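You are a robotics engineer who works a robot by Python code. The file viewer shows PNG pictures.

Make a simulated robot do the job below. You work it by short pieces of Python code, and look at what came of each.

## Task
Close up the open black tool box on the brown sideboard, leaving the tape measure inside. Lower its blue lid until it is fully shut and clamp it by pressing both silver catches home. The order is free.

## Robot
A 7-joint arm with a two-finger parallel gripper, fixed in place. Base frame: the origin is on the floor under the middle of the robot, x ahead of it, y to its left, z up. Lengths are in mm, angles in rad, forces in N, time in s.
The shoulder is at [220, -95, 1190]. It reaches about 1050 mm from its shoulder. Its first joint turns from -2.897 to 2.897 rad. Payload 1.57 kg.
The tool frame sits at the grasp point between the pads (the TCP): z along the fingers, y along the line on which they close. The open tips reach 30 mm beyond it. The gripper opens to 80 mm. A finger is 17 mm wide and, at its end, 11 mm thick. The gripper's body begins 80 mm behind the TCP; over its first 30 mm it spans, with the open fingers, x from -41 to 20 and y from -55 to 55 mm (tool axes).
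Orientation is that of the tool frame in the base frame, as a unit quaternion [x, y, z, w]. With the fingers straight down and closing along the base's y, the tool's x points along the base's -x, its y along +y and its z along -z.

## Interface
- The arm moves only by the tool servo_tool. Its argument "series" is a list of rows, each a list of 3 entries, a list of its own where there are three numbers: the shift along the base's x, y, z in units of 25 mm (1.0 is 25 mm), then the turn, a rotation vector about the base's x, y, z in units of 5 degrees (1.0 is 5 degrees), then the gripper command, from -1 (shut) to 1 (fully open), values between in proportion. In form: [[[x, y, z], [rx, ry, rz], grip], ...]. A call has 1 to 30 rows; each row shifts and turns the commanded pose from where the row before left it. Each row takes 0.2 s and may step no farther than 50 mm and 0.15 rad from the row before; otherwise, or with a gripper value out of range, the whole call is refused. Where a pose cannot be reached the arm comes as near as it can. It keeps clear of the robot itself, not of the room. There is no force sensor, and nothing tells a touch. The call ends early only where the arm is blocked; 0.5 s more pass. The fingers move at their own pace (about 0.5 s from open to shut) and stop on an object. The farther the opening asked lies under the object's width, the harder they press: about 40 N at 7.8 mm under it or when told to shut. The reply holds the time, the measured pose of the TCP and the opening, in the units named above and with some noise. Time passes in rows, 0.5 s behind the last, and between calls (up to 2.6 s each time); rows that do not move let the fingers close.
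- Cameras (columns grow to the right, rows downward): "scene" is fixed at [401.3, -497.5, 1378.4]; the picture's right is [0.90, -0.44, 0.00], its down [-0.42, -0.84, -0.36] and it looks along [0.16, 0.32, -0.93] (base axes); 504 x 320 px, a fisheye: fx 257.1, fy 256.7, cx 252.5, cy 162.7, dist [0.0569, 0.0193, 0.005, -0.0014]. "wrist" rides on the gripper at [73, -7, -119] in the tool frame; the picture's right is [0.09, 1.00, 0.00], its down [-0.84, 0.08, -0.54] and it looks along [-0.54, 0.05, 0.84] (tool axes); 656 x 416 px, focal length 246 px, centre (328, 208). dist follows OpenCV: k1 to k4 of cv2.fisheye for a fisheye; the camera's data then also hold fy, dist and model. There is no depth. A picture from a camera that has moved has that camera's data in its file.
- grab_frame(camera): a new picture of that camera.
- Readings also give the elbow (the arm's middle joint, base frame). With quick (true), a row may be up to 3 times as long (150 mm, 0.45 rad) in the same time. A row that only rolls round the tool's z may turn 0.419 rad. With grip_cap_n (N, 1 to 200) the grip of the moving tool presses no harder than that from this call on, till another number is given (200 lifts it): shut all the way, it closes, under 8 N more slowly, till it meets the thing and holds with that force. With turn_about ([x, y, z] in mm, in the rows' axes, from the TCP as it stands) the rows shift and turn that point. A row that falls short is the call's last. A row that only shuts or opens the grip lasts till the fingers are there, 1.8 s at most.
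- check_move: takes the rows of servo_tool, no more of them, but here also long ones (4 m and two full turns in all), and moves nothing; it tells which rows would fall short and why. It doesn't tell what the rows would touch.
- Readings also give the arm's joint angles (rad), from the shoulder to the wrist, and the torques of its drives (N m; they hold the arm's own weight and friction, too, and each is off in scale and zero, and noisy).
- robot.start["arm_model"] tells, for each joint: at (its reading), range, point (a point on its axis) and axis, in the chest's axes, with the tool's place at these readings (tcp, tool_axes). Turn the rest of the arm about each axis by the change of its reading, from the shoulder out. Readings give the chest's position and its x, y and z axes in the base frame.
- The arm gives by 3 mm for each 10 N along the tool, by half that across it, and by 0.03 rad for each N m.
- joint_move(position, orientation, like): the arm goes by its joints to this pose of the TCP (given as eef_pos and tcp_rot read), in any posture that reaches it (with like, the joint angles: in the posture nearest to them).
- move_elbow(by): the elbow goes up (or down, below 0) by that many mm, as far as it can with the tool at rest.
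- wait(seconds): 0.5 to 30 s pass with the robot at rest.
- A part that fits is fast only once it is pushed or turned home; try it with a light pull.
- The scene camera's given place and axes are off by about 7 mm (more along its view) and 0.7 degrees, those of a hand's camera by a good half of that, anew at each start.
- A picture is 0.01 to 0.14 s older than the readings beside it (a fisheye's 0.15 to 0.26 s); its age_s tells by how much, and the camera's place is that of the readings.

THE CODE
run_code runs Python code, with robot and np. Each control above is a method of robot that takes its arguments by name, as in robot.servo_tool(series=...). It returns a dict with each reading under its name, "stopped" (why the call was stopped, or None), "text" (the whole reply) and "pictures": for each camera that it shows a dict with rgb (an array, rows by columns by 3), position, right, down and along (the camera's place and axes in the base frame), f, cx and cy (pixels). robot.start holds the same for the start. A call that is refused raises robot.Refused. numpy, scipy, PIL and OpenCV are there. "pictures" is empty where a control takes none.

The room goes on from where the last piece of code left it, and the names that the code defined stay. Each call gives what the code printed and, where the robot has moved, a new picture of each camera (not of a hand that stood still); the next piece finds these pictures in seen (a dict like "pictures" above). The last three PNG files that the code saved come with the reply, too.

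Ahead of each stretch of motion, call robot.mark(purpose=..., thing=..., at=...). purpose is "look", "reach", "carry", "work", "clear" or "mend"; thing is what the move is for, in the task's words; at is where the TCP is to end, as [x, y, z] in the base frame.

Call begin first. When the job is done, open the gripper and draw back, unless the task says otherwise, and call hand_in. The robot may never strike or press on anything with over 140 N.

Request:
begin()

```text
The code runs in /workdir/runs/start0.
time: 0.0
eef_pos: [497.0, -257.0, 1226.6]
tcp_rot: [0.0, 1.0, 0.001, 0.0]
grip_width: 80.3
joint angles: [0.459, -0.157, -0.063, 2.292, -0.335, 1.18, -0.838]
joint torques: [0.8, -6.78, -0.17, -9.35, 0.17, -0.04, 0.15]
elbow: [191.7, -85.1, 1626.3]
chest position: [221.6, -0.9, 1188.3]
chest axes: [[1.0, -0.0002, -0.0007], [0.0002, 1.0, 0.0007], [0.0007, -0.0007, 1.0]]
at 0 s; pictures: scene, wrist
```

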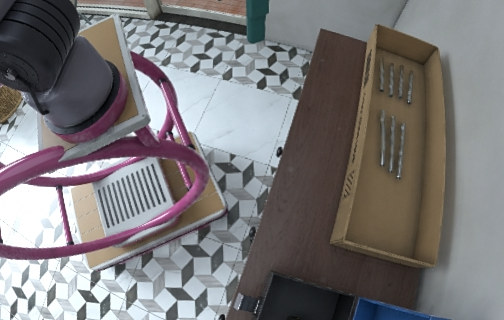

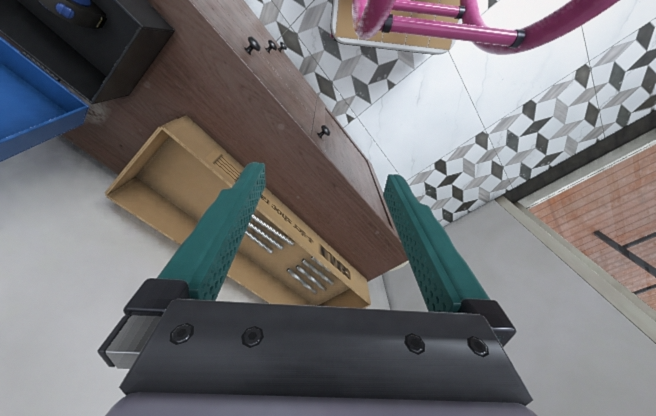

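```python
from PIL import Image
import cv2, pprint
s=robot.start
for k,v in s.items():
    if k!='pictures' and k!='text': print(k, v)
for c,p in s['pictures'].items():
    print(c,{k:v for k,v in p.items() if k!='rgb'})
    im=Image.fromarray(p['rgb']); im.resize((im.width*3,im.height*3),Image.LANCZOS).save(f'{c}0.png')
```

```text
stopped None
time 0.0
eef_pos [497.0, -257.0, 1226.6]
tcp_rot [0.0, 1.0, 0.001, 0.0]
grip_width 80.3
joint angles [0.459, -0.157, -0.063, 2.292, -0.335, 1.18, -0.838]
joint torques [0.8, -6.78, -0.17, -9.35, 0.17, -0.04, 0.15]
elbow [191.7, -85.1, 1626.3]
chest position [221.6, -0.9, 1188.3]
chest axes [[1.0, -0.0002, -0.0007], [0.0002, 1.0, 0.0007], [0.0007, -0.0007, 1.0]]
arm_model {'at': [0.45937, -0.15673, -0.06196, 2.29232, -0.33475, 1.18072, -0.83758], 'range': [[-2.86234, 2.86234], [-1.46608, 2.05949], [-2.56563, 2.56563], [0.03491, 2.56563], [-2.86234, 2.86234], [-2.86234, 2.86234], [-3.00197, 3.00197]], 'point': [[-0.7, -94.2, -149.3], [-0.8, -94.1, 0.7], [-19.2, -85.0, 129.5], [-27.2, -83.7, 436.3], [82.1, -146.1, 404.6], [274.9, -255.1, 264.5], [275.0, -255.1, 194.5]], 'axis': [[0.0007, -0.0007, -1.0], [0.4434, 0.8963, -0.0004], [-0.1406, 0.07, 0.9876], [0.4974, 0.8675, 0.0094], [0.7356, -0.416, -0.5346], [0.6439, 0.579, -0.5002], [0.0007, -0.0007, -1.0]], 'slides': [False, False, False, False, False, False, False], 'tcp': [275.1, -255.2, 39.5], 'tool_axes': [[-1.0, 0.0002, -0.0007], [0.0002, 1.0, -0.0007], [0.0007, -0.0007, -1.0]]}
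scene {'position': array([ 401.3, -497.5, 1378.4]), 'right': array([ 0.896 , -0.4441,  0.    ]), 'down': array([-0.4151, -0.8376, -0.3551]), 'along': array([ 0.1577,  0.3182, -0.9348]), 'f': 257.1, 'cx': 252.5, 'cy': 162.7, 'fy': 256.7, 'dist': array([ 0.0569,  0.0193,  0.005 , -0.0014]), 'model': 'fisheye', 'age_s': 0.198}
wrist {'position': array([ 424. , -263.2, 1346.9]), 'right': array([-0.0916,  0.9958,  0.0012]), 'down': array([0.8373, 0.0763, 0.5412]), 'along': array([ 0.5389,  0.0505, -0.8408]), 'f': 245.7, 'cx': 328.0, 'cy': 208.0, 'age_s': 0.037}
at 0 s; pictures: scene0.png, wrist0.png
```

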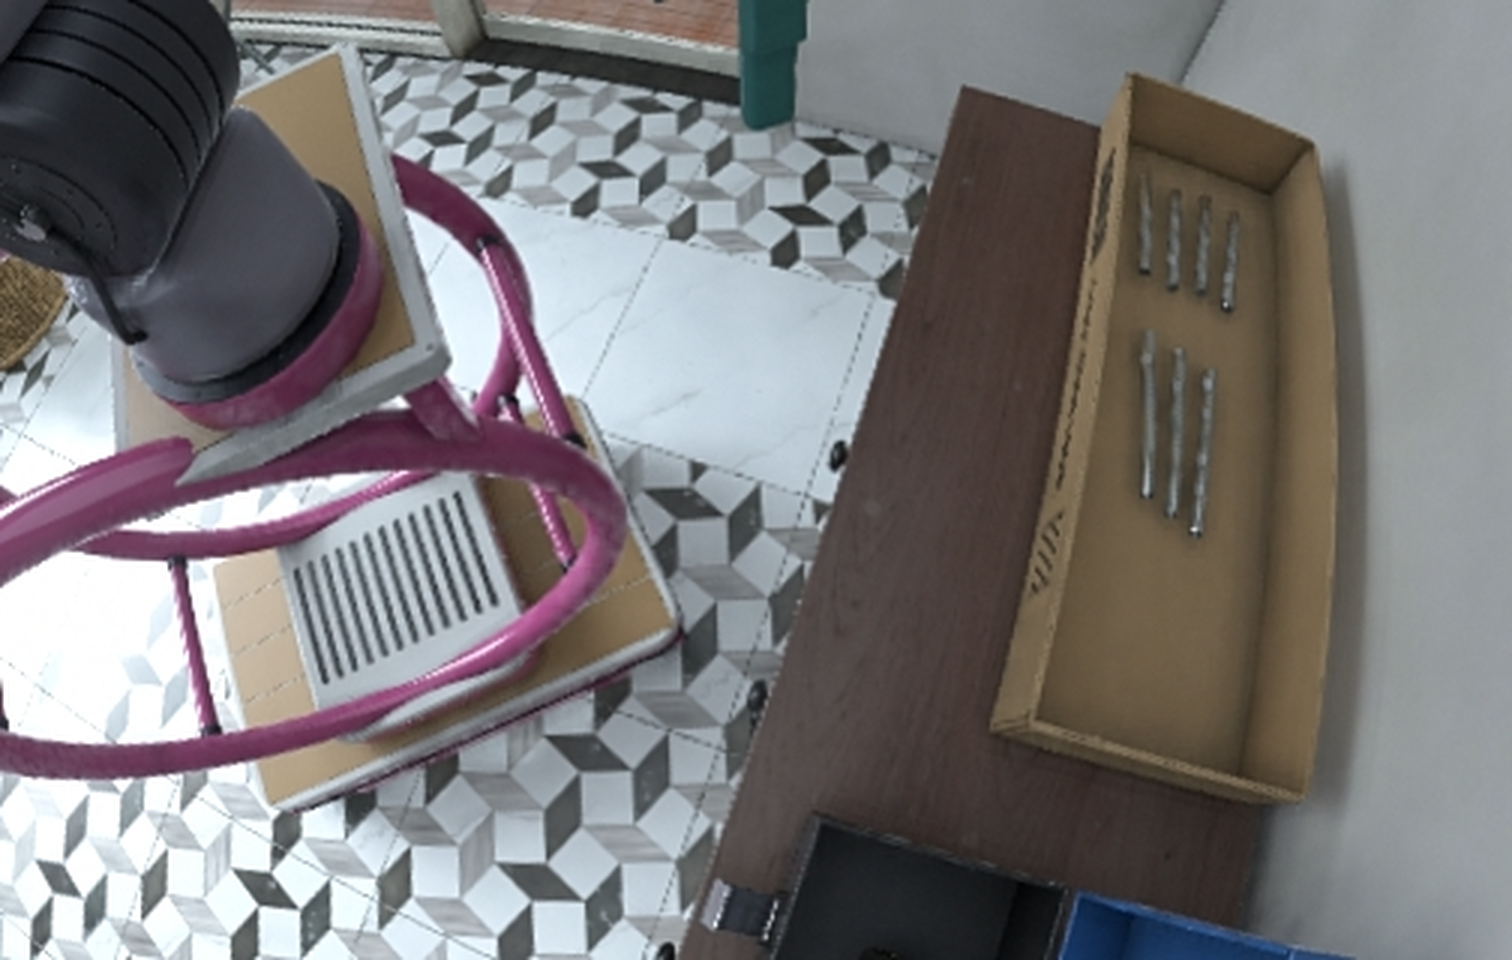

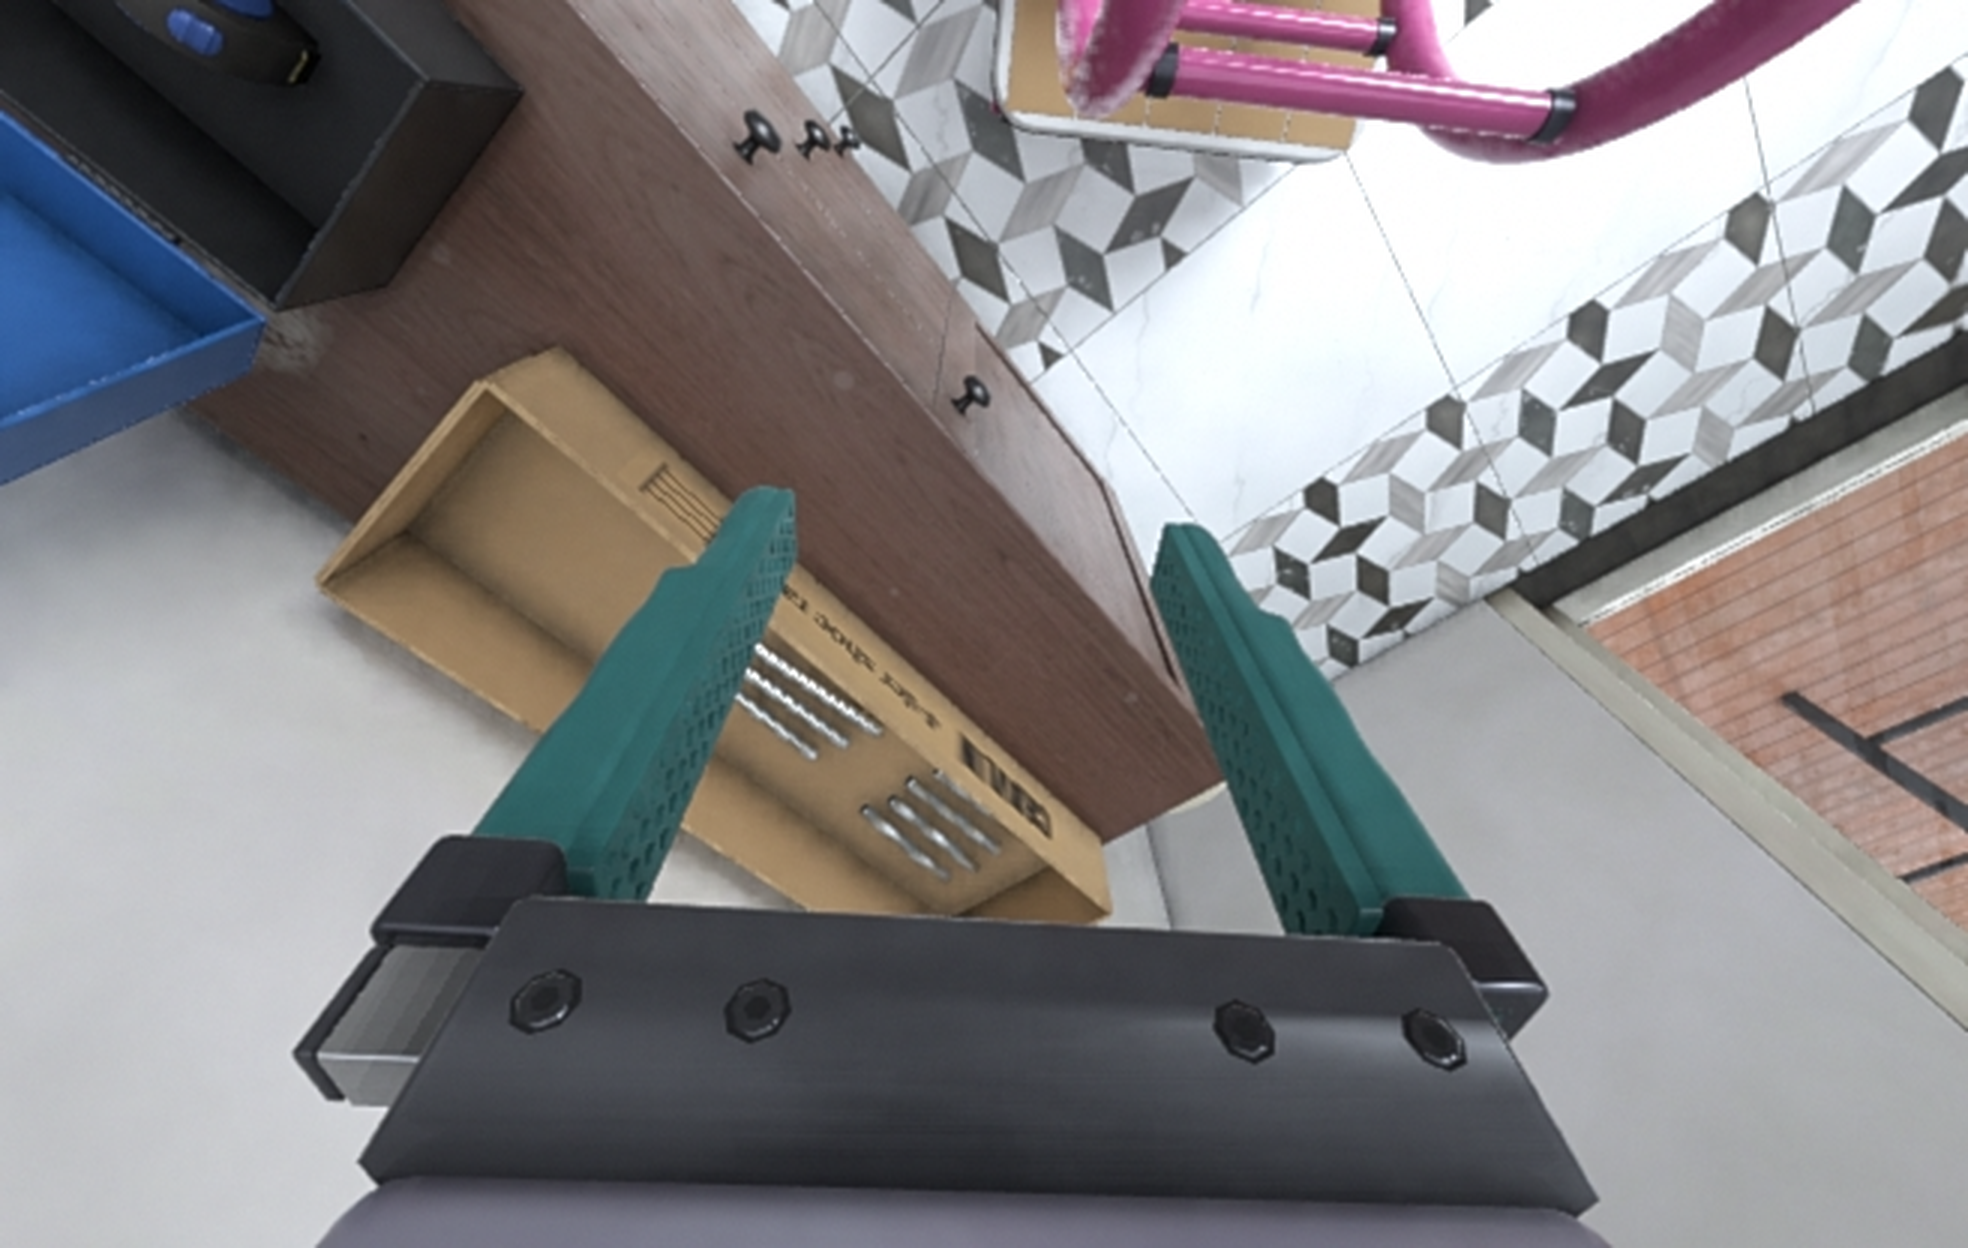

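```python
from scipy.spatial.transform import Rotation as Rot
def ray(p,u,v):
    if p.get('model')=='fisheye':
        K=np.array([[p['f'],0,p['cx']],[0,p['fy'],p['cy']],[0,0,1.]])
        xy=cv2.fisheye.undistortPoints(np.array([[[u,v]]],float),K,np.array(p['dist'],float))[0,0]
    else:
        xy=np.array([(u-p['cx'])/p['f'],(v-p['cy'])/p['f']])
    d=xy[0]*np.array(p['right'])+xy[1]*np.array(p['down'])+np.array(p['along'])
    return np.array(p['position'],float),d/np.linalg.norm(d)
def proj(p,X):
    X=np.atleast_2d(np.array(X,float))-np.array(p['position'])
    c=np.stack([X@np.array(p['right']),X@np.array(p['down']),X@np.array(p['along'])],1)
    if p.get('model')=='fisheye':
        r=np.hypot(c[:,0],c[:,1]); th=np.arctan2(r,c[:,2]); k=p['dist']
        td=th*(1+k[0]*th**2+k[1]*th**4+k[2]*th**6+k[3]*th**8)
        return np.stack([p['cx']+p['f']*td*c[:,0]/r,p['cy']+p['fy']*td*c[:,1]/r],1)
    return np.stack([p['cx']+p['f']*c[:,0]/c[:,2],p['cy']+p['f']*c[:,1]/c[:,2]],1)
def tri(*obs):
    A=np.zeros((3,3));b=np.zeros(3);rs=[]
    for p,u,v in obs:
        o,d=ray(p,u,v);M=np.eye(3)-np.outer(d,d);A+=M;b+=M@o;rs.append((o,M))
    X=np.linalg.solve(A,b)
    return X.round(1),[round(float(np.linalg.norm(M@(X-o))),1) for o,M in rs]
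def atz(p,u,v,z):
    o,d=ray(p,u,v);return (o+d*(z-o[2])/d[2]).round(1)
S0=s['pictures']['scene'];W0=s['pictures']['wrist']
def t3(a,b): return tri((S0,(a[0]+.5)/3-.5,(a[1]+.5)/3-.5),(W0,(b[0]+.5)/3-.5,(b[1]+.5)/3-.5))
print('box top front',t3((817,817),(425,80)))
print('box top back',t3((1065,888),(275,305)))
print('lid near corner',t3((1077,893),(263,320)))
print('tray top near front',t3((1030,718),(483,382)))
print('tray bottom near front',t3((993,728),(555,347)))
print('tray top near back',t3((1303,800),(318,580)))
print('board far corner',t3((963,87),(1225,785)))
print('knob',t3((838,455),(975,392)))
print('knob2',t3((757,697),(760,130)))
def crop(p,x0,y0,x1,y1,k,name,gam=1.0):
    a=p['rgb'][y0:y1,x0:x1].astype(float)/255
    im=Image.fromarray((255*a**gam).astype(np.uint8)); im.resize((im.width*k,im.height*k),Image.BICUBIC).save(name)
crop(S0,210,250,480,320,6,'a.png',0.7)
crop(W0,0,0,200,180,6,'b.png',0.7)
```

```text
box top front (array([ 420.2, -538.4,  898.7]), [0.0, 0.0])
box top back (array([ 533.3, -652.7,  901.7]), [0.3, 0.3])
lid near corner (array([ 539.2, -658.5,  905.9]), [1.5, 1.5])
tray top near front (array([ 566.2, -548.6,  900.9]), [0.0, 0.0])
tray bottom near front (array([ 567.2, -550.5,  810.2]), [1.2, 1.2])
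tray top near back (array([ 717.7, -704.5,  894.9]), [0.9, 0.9])
board far corner (array([907.7,  13.2, 829.1]), [8.1, 8.1])
knob (array([ 612.2, -254.4,  656.6]), [0.2, 0.2])
knob2 (array([ 428.3, -436.2,  663.8]), [1.7, 1.7])
at 0 s; pictures: a.png, b.png
```

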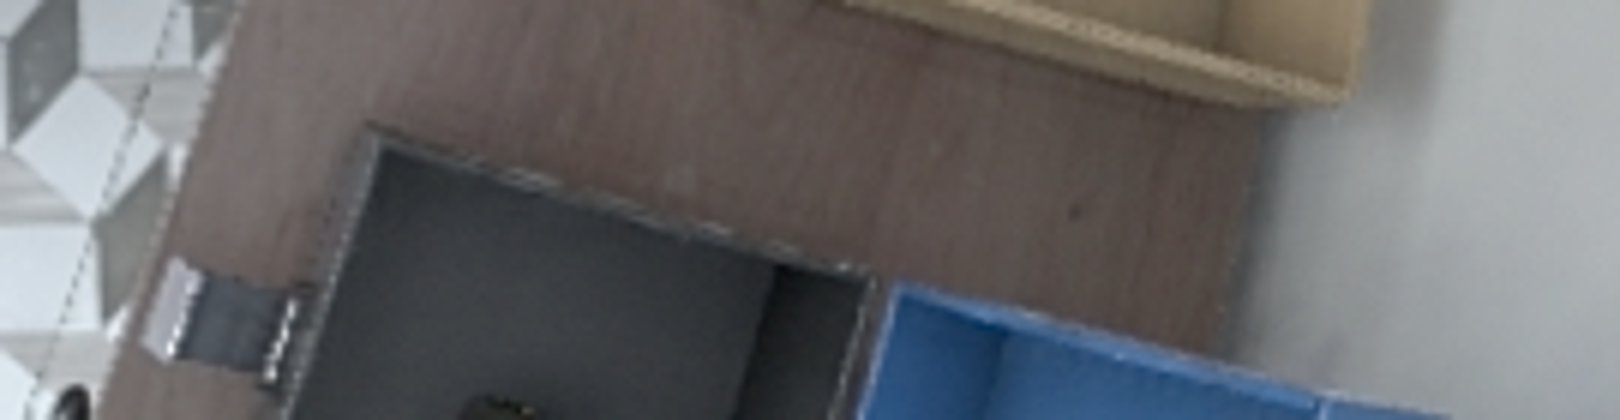

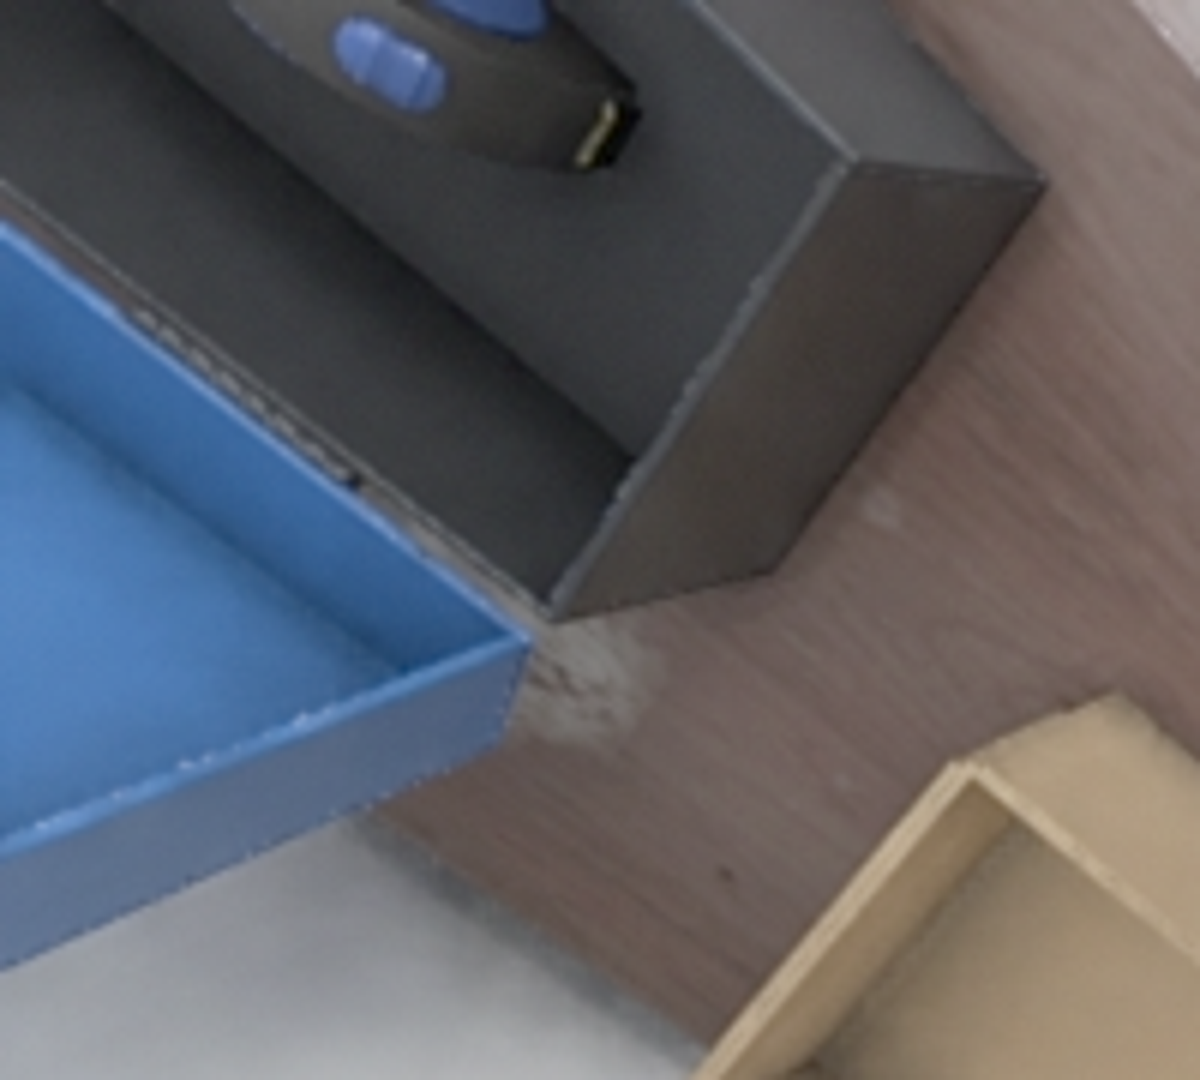

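```python
from scipy.interpolate import CubicSpline, PchipInterpolator
from scipy.spatial.transform import RotationSpline, Slerp
def w3(u,v): return (W0,(u+.5)/3-.5,(v+.5)/3-.5)
def s3(u,v): return (S0,(u+.5)/3-.5,(v+.5)/3-.5)
# bottom corners of box: on vertical under top corners
for z in (800,805,810,815,820): print(z,atz(*w3(522,91),z),atz(*w3(386,286),z))
print('front edge',atz(*w3(425,80),900),atz(*w3(345,0),900),atz(*s3(817,817),900),atz(*s3(772,958),900))
print('board edge',atz(*w3(565,0),810),atz(*w3(1225,785),810),atz(*s3(680,958),810),atz(*s3(963,87),810))
print('board back',atz(*w3(180,407),810),atz(*w3(350,535),810),atz(*s3(1245,920),810))
for z in (860,880,900): print('catch',z,atz(S0,210+160/6,250+310/6,z),atz(S0,210+285/6,250+340/6,z))
b=np.array([1,-1,0])/2**.5;a=np.array([-1,-1,0])/2**.5;Z=np.array([0,0,1.])
O=np.array([420.2,-538.4,900])
def on_plane(p,u,v,P,n):
    o,d=ray(p,u,v);return o+d*((P-o)@n)/(d@n)
def bx(X): X=np.array(X,float)-O; return np.array([X@a,X@b,X[2]]).round(1)
print('lid side',bx(on_plane(S0,210+1320/6,250+400/6,O,a)),bx(on_plane(W0,0,860/6,O,a)),bx(on_plane(W0,530/6,640/6,O,a)),bx(on_plane(W0,500/6,745/6,O,a)),bx(on_plane(W0,0,968/6,O,a)))
cmd={'p':np.array(s['eef_pos'],float),'R':Rot.from_quat(s['tcp_rot']),'g':1.0}
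def rows_from(poses,p0=None,R0=None):
    p=cmd['p'].copy() if p0 is None else p0;R=cmd['R'] if R0 is None else R0;rows=[]
    for (q,Q,g) in poses:
        rows.append([list(map(float,(np.array(q)-p)/25)),list(map(float,(Q*R.inv()).as_rotvec()/np.radians(5))),float(g)]);p=np.array(q,float);R=Q
    return rows
def path(wps,step=35,rstep=0.11,ease=True,n=None):
    """wps: list of (pos,Rot,grip); smooth spline from the commanded pose"""
    P=np.array([cmd['p']]+[w[0] for w in wps],float);Rs=Rot.concatenate([cmd['R']]+[w[1] for w in wps]);G=[cmd['g']]+[w[2] for w in wps]
    d=[max(np.linalg.norm(P[i+1]-P[i])/step,(Rs[i+1]*Rs[i].inv()).magnitude()/rstep,1e-3) for i in range(len(wps))]
    t=np.r_[0,np.cumsum(d)]
    cs=PchipInterpolator(t,P) if len(wps)>1 else (lambda x:P[0]+(P[1]-P[0])*x/t[-1])
    sl=Slerp(t,Rs)
    if n is None: n=max(1,int(np.ceil(t[-1]*(1.2 if ease else 1))))
    u=np.arange(1,n+1)/n
    if ease and n>2: u=0.6*u+0.4*(u*u*(3-2*u))
    return [(cs(x),sl(min(x,t[-1])),np.interp(x,t,G)) for x in np.minimum(u*t[-1],t[-1])]
log=[]
def go(poses,**kw):
    r=None
    for i in range(0,len(poses),30):
        ch=poses[i:i+30]
        r=robot.servo_tool(series=rows_from(ch),**kw)
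        cmd['p']=np.array(ch[-1][0],float);cmd['R']=ch[-1][1];cmd['g']=ch[-1][2]
        e=np.array(r['eef_pos'])-cmd['p'];er=(Rot.from_quat(r['tcp_rot'])*cmd['R'].inv()).as_rotvec()
        print('t',r['time'],'pos',r['eef_pos'],'box',bx(r['eef_pos']),'err',np.array([e@a,e@b,e[2]]).round(1),'rerr',er.round(3),'w',r['grip_width'],'stop',r['stopped'])
        print('  q',r['joint angles'],'tau',r['joint torques'],'elbow',r['elbow'])
        log.append(r)
        if r['stopped']: print(r['text']);break
    return r
def chk(poses):
    r=robot.check_move(series=rows_from(poses));print(r['text']);return r
def Rtool(x,z):
    z=np.array(z,float);z/=np.linalg.norm(z);x=np.array(x,float);x-=z*(x@z);x/=np.linalg.norm(x)
    return Rot.from_matrix(np.stack([x,np.cross(z,x),z],1))
R1=Rtool(-b,-Z);R0=cmd['R']
sl=Slerp([0,1],Rot.concatenate([R0,R1]))
P1=path([([340,-390,1160],sl(0.45),1),([280,-520,1135],sl(0.8),1),([295,-630,1130],R1,1)])
print(len(P1));chk(P1)
```

```text
800 [ 419.5 -542.6  800. ] [ 538.5 -661.2  800. ]
805 [ 419.5 -540.1  805. ] [ 537.4 -657.6  805. ]
810 [ 419.6 -537.5  810. ] [ 536.4 -654.   810. ]
815 [ 419.6 -535.   815. ] [ 535.3 -650.3  815. ]
820 [ 419.7 -532.4  820. ] [ 534.3 -646.7  820. ]
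front edge [ 420.2 -537.6  900. ] [ 392.6 -565.1  900. ] [ 420.1 -538.3  900. ] [ 358.1 -602.4  900. ]
board edge [ 374.9 -503.3  810. ] [937.1  27.4 810. ] [ 292.  -594.4  810. ] [914.1  24.6 810. ]
board back [ 633.6 -830.9  810. ] [ 728.9 -746.1  810. ] [ 675.3 -789.8  810. ]
catch 860 [ 334.7 -563.4  860. ] [ 366.2 -589.8  860. ]
catch 880 [ 337.3 -560.9  880. ] [ 367.6 -586.2  880. ]
catch 900 [ 339.9 -558.3  900. ] [ 369.  -582.7  900. ]
lid side [ -0.  193.1 181.8] [ -0.  208.1 126.7] [ -0.  172.1   2.9] [ -0.  223.6 -13.1] [  0.  255.8 113.6]
17
every row is in reach
at 0 s; pictures: scene, wrist
```

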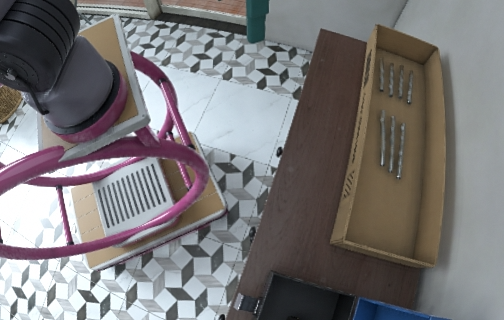

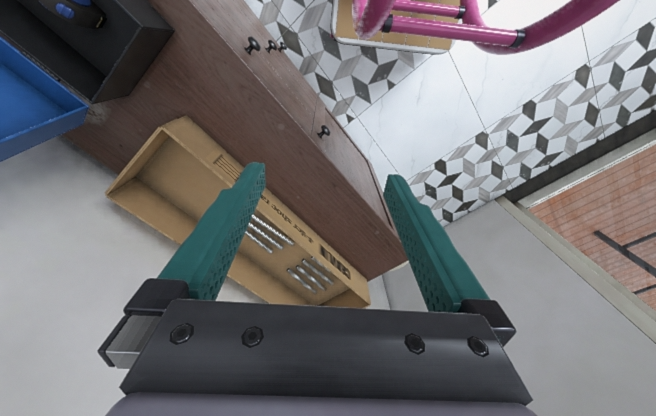

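```python
robot.mark(purpose="reach",thing="blue lid of the tool box",at=[295,-630,1130])
r=go(P1)
W1=r['pictures']['wrist'] if r['pictures'] else None
g=robot.grab_frame(camera='wrist');W1=g['pictures']['wrist']
crop(W1,0,0,656,416,3,'w.png',0.8)
print({k:v for k,v in W1.items() if k!='rgb'})
```

```text
t 4.5 pos [293.5, -629.2, 1133.4] box [153.8 -25.4 233.4] err [ 0.5 -1.6  3.4] rerr [-0.005  0.004 -0.   ] w 80.3 stop None
  q [0.998, 0.469, -0.565, 1.838, 0.017, 1.073, -1.204] tau [0.34, -20.4, -3.77, -8.36, 0.12, -0.01, 0.12] elbow [325.6, -297.4, 1561.7]
{'position': array([ 237.8, -581.6, 1251.7]), 'right': array([ 0.6396,  0.7687, -0.0033]), 'down': array([ 0.6468, -0.5358,  0.5427]), 'along': array([ 0.4154, -0.3492, -0.8399]), 'f': 245.7, 'cx': 328.0, 'cy': 208.0, 'age_s': 0.03}
at 5 s; pictures: scene, wrist, w.png
```

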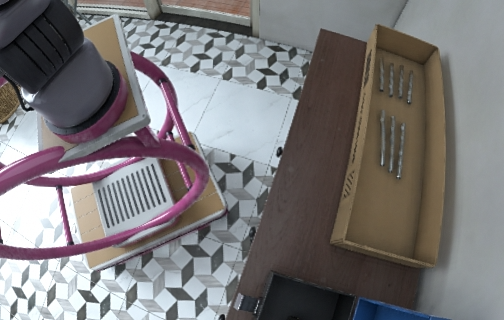

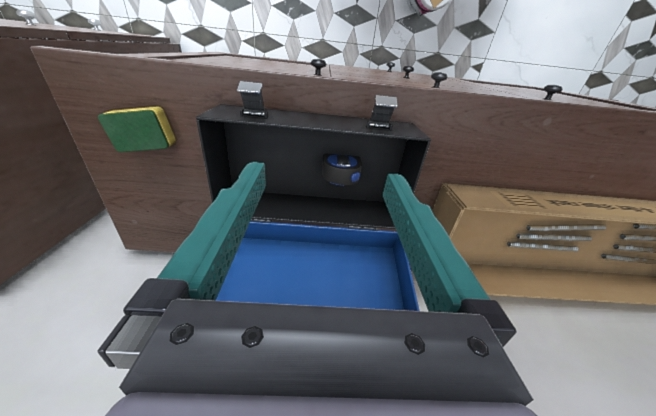

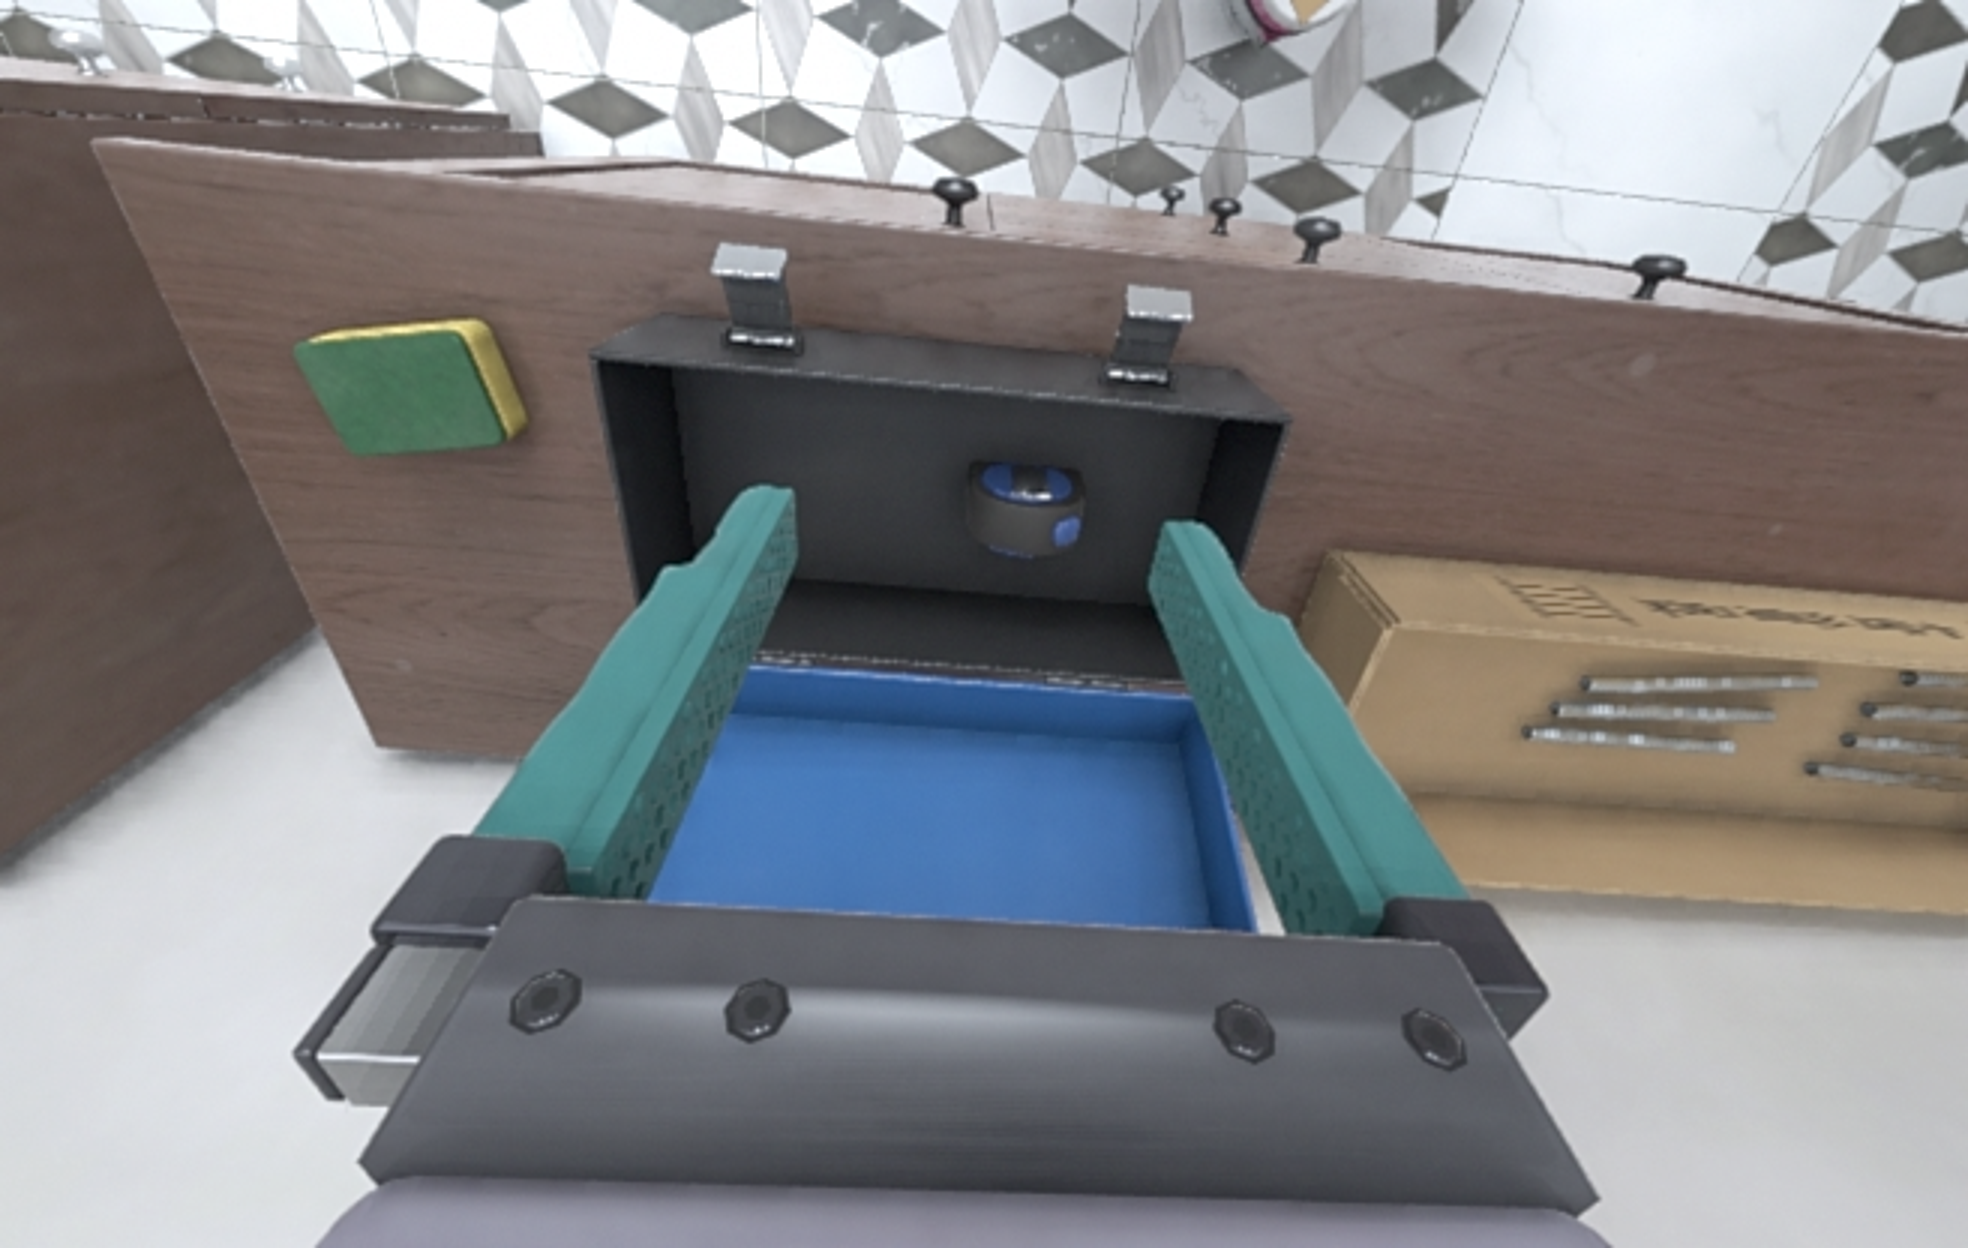

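```python
print(g['text'])
def avg(cam,n=6):
    ps=[robot.grab_frame(camera=cam)['pictures'][cam] for i in range(n)]
    q=dict(ps[-1]);q['rgb']=np.mean([p['rgb'].astype(float) for p in ps],0)
    for k in ('position','right','down','along'): q[k]=np.mean([p[k] for p in ps],0)
    return q
W1=avg('wrist');S1=avg('scene')
print({k:v for k,v in W1.items() if k!='rgb'})
crop(W1,185,70,305,140,12,'a.png',0.7)
crop(W1,340,80,450,150,12,'b.png',0.7)
crop(S1,340,270,504,320,9,'c.png',0.8)
def v3(p,u,v): return (p,(u+.5)/3-.5,(v+.5)/3-.5)
X,e=tri(v3(W1,1291,418),w3(425,80),s3(817,817));print(X,e,bx(X))
X,e=tri(v3(W1,1238,369),w3(522,91));print(X,e,bx(X))
X,e=tri(v3(W1,1394,624),w3(483,382),s3(1030,718));print(X,e,bx(X))
X,e=tri(v3(W1,1333,550),w3(555,347),s3(993,728));print(X,e,bx(X))
for z in (895,900,905): print(z,bx(atz(*v3(W1,1291,418),z)),bx(atz(*v3(W1,590,353),z)),bx(atz(*v3(W1,760,655),z)),bx(atz(*v3(W1,1180,686),z)))
```

```text
taken
{'position': array([ 237.8, -581.6, 1251.7]), 'right': array([ 0.6396,  0.7687, -0.0033]), 'down': array([ 0.6468, -0.5358,  0.5427]), 'along': array([ 0.4154, -0.3492, -0.8399]), 'f': 245.7, 'cx': 328.0, 'cy': 208.0, 'age_s': 0.03}
[ 419.4 -539.1  894.6] [2.1, 1.7, 1.0] [ 1.1 -0.1 -5.4]
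[ 417.9 -538.9  804.5] [2.1, 2.1] [  2.   -1.3 -95.5]
[ 566.8 -549.7  895.3] [2.9, 2.3, 1.4] [-95.7 111.7  -4.7]
[ 566.7 -550.2  805.3] [4.6, 2.3, 3.1] [-95.2 111.9 -94.7]
895 [ 2.3 -2.3 -5. ] [336.7  -1.9  -5. ] [270.5 164.7  -5. ] [ 17.5 164.   -5. ]
900 [ 4.5 -3.6  0. ] [334.2  -3.3   0. ] [268.9 161.    0. ] [ 19.5 160.4   0. ]
905 [ 6.6 -4.9  5. ] [331.7  -4.6   5. ] [267.4 157.3   5. ] [ 21.5 156.7   5. ]
at 5 s; pictures: a.png, b.png, c.png
```

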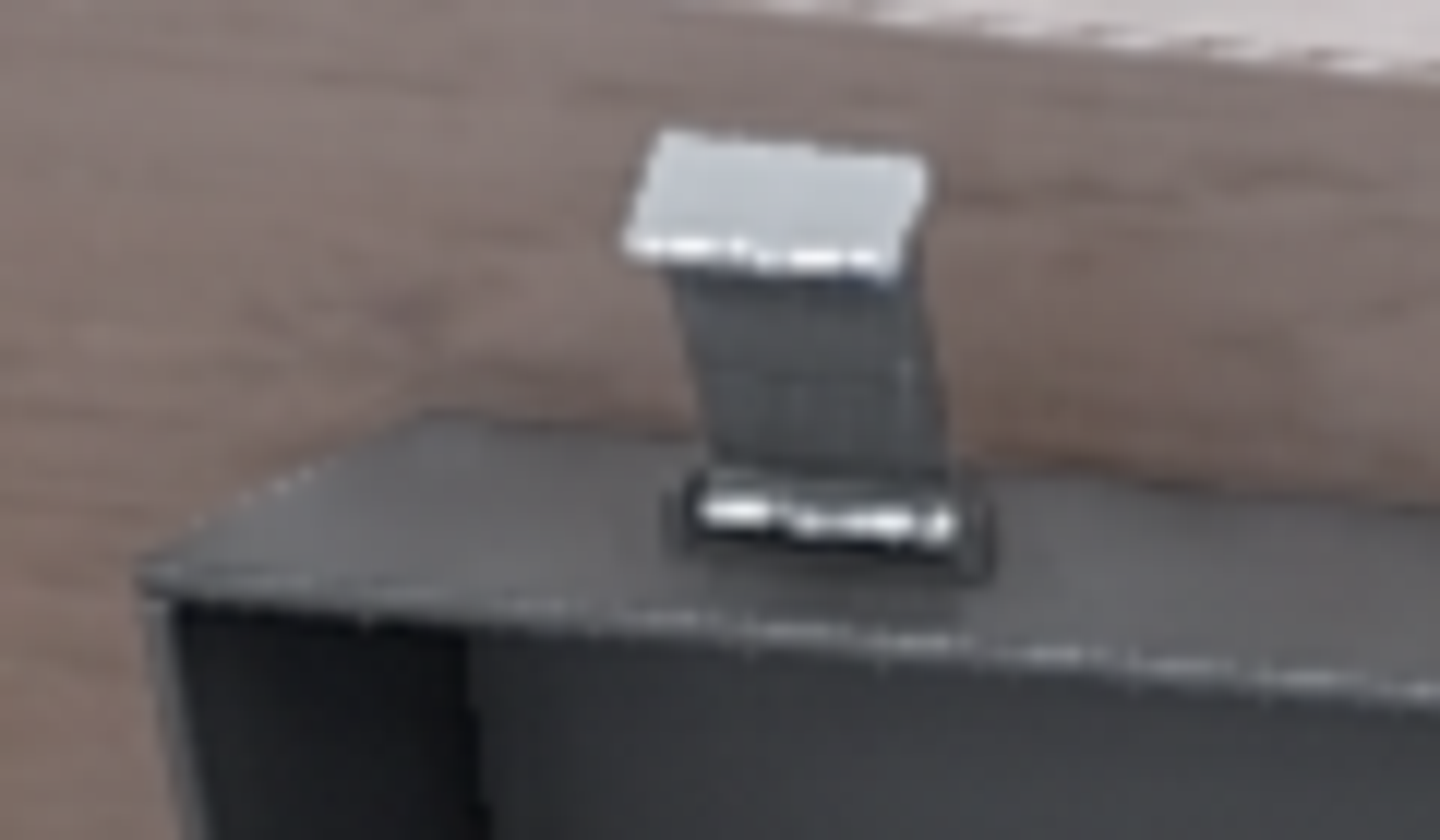

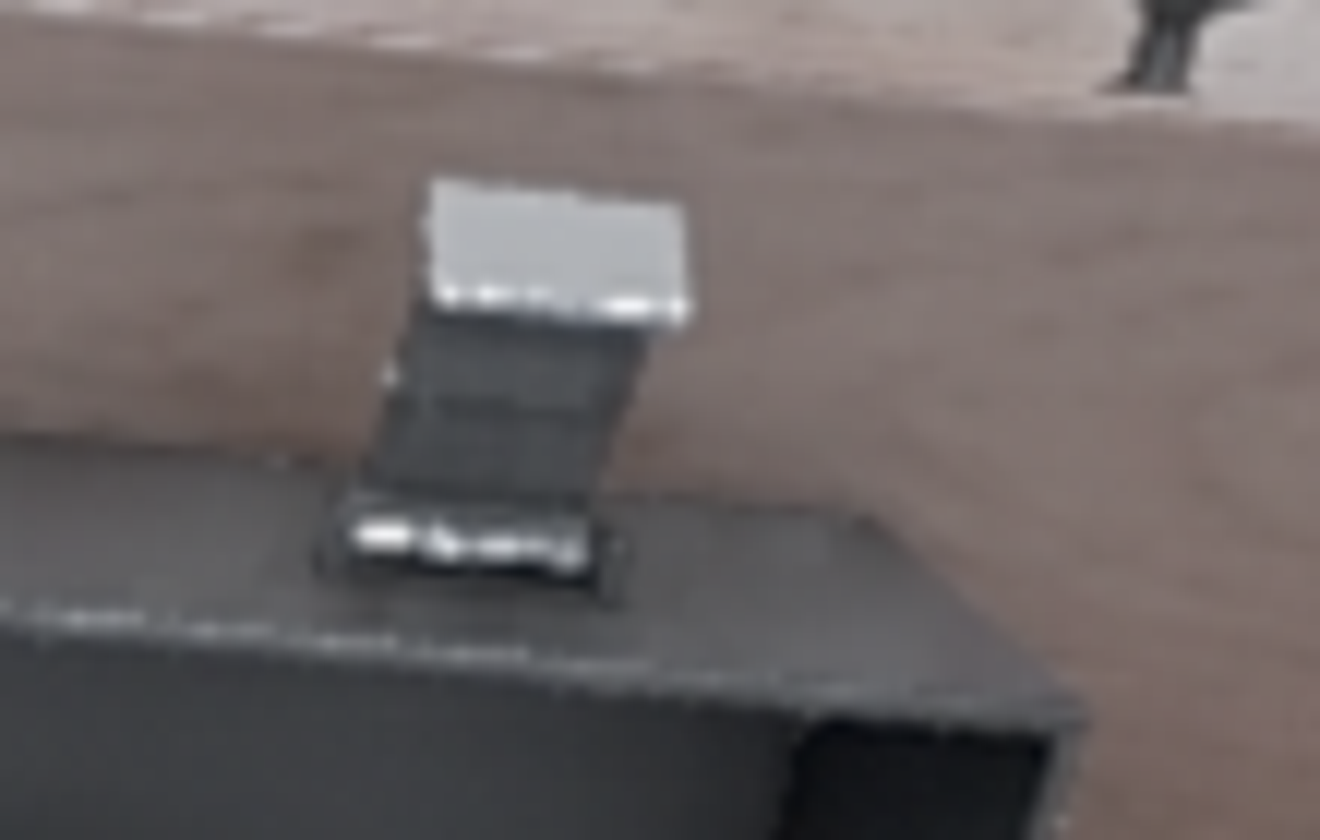

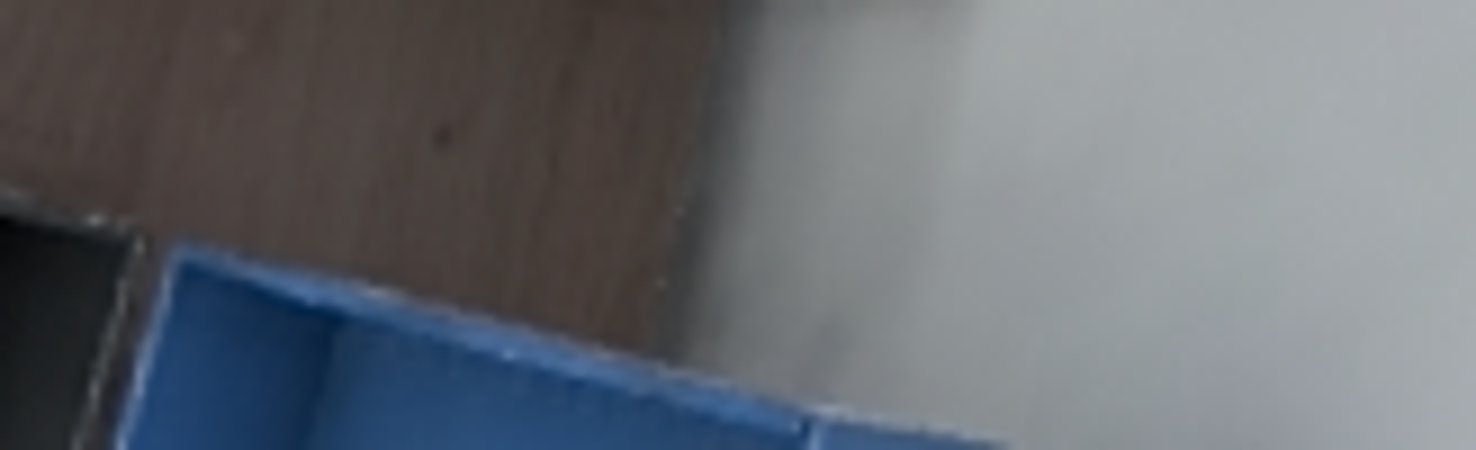

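```python
crop(S1,225,262,305,320,16,'a.png',0.6)
crop(W1,210,190,450,320,7,'b.png',0.7)
crop(W0,0,20,130,170,9,'c.png',0.7)
```

```text
at 5 s; pictures: a.png, b.png, c.png
```

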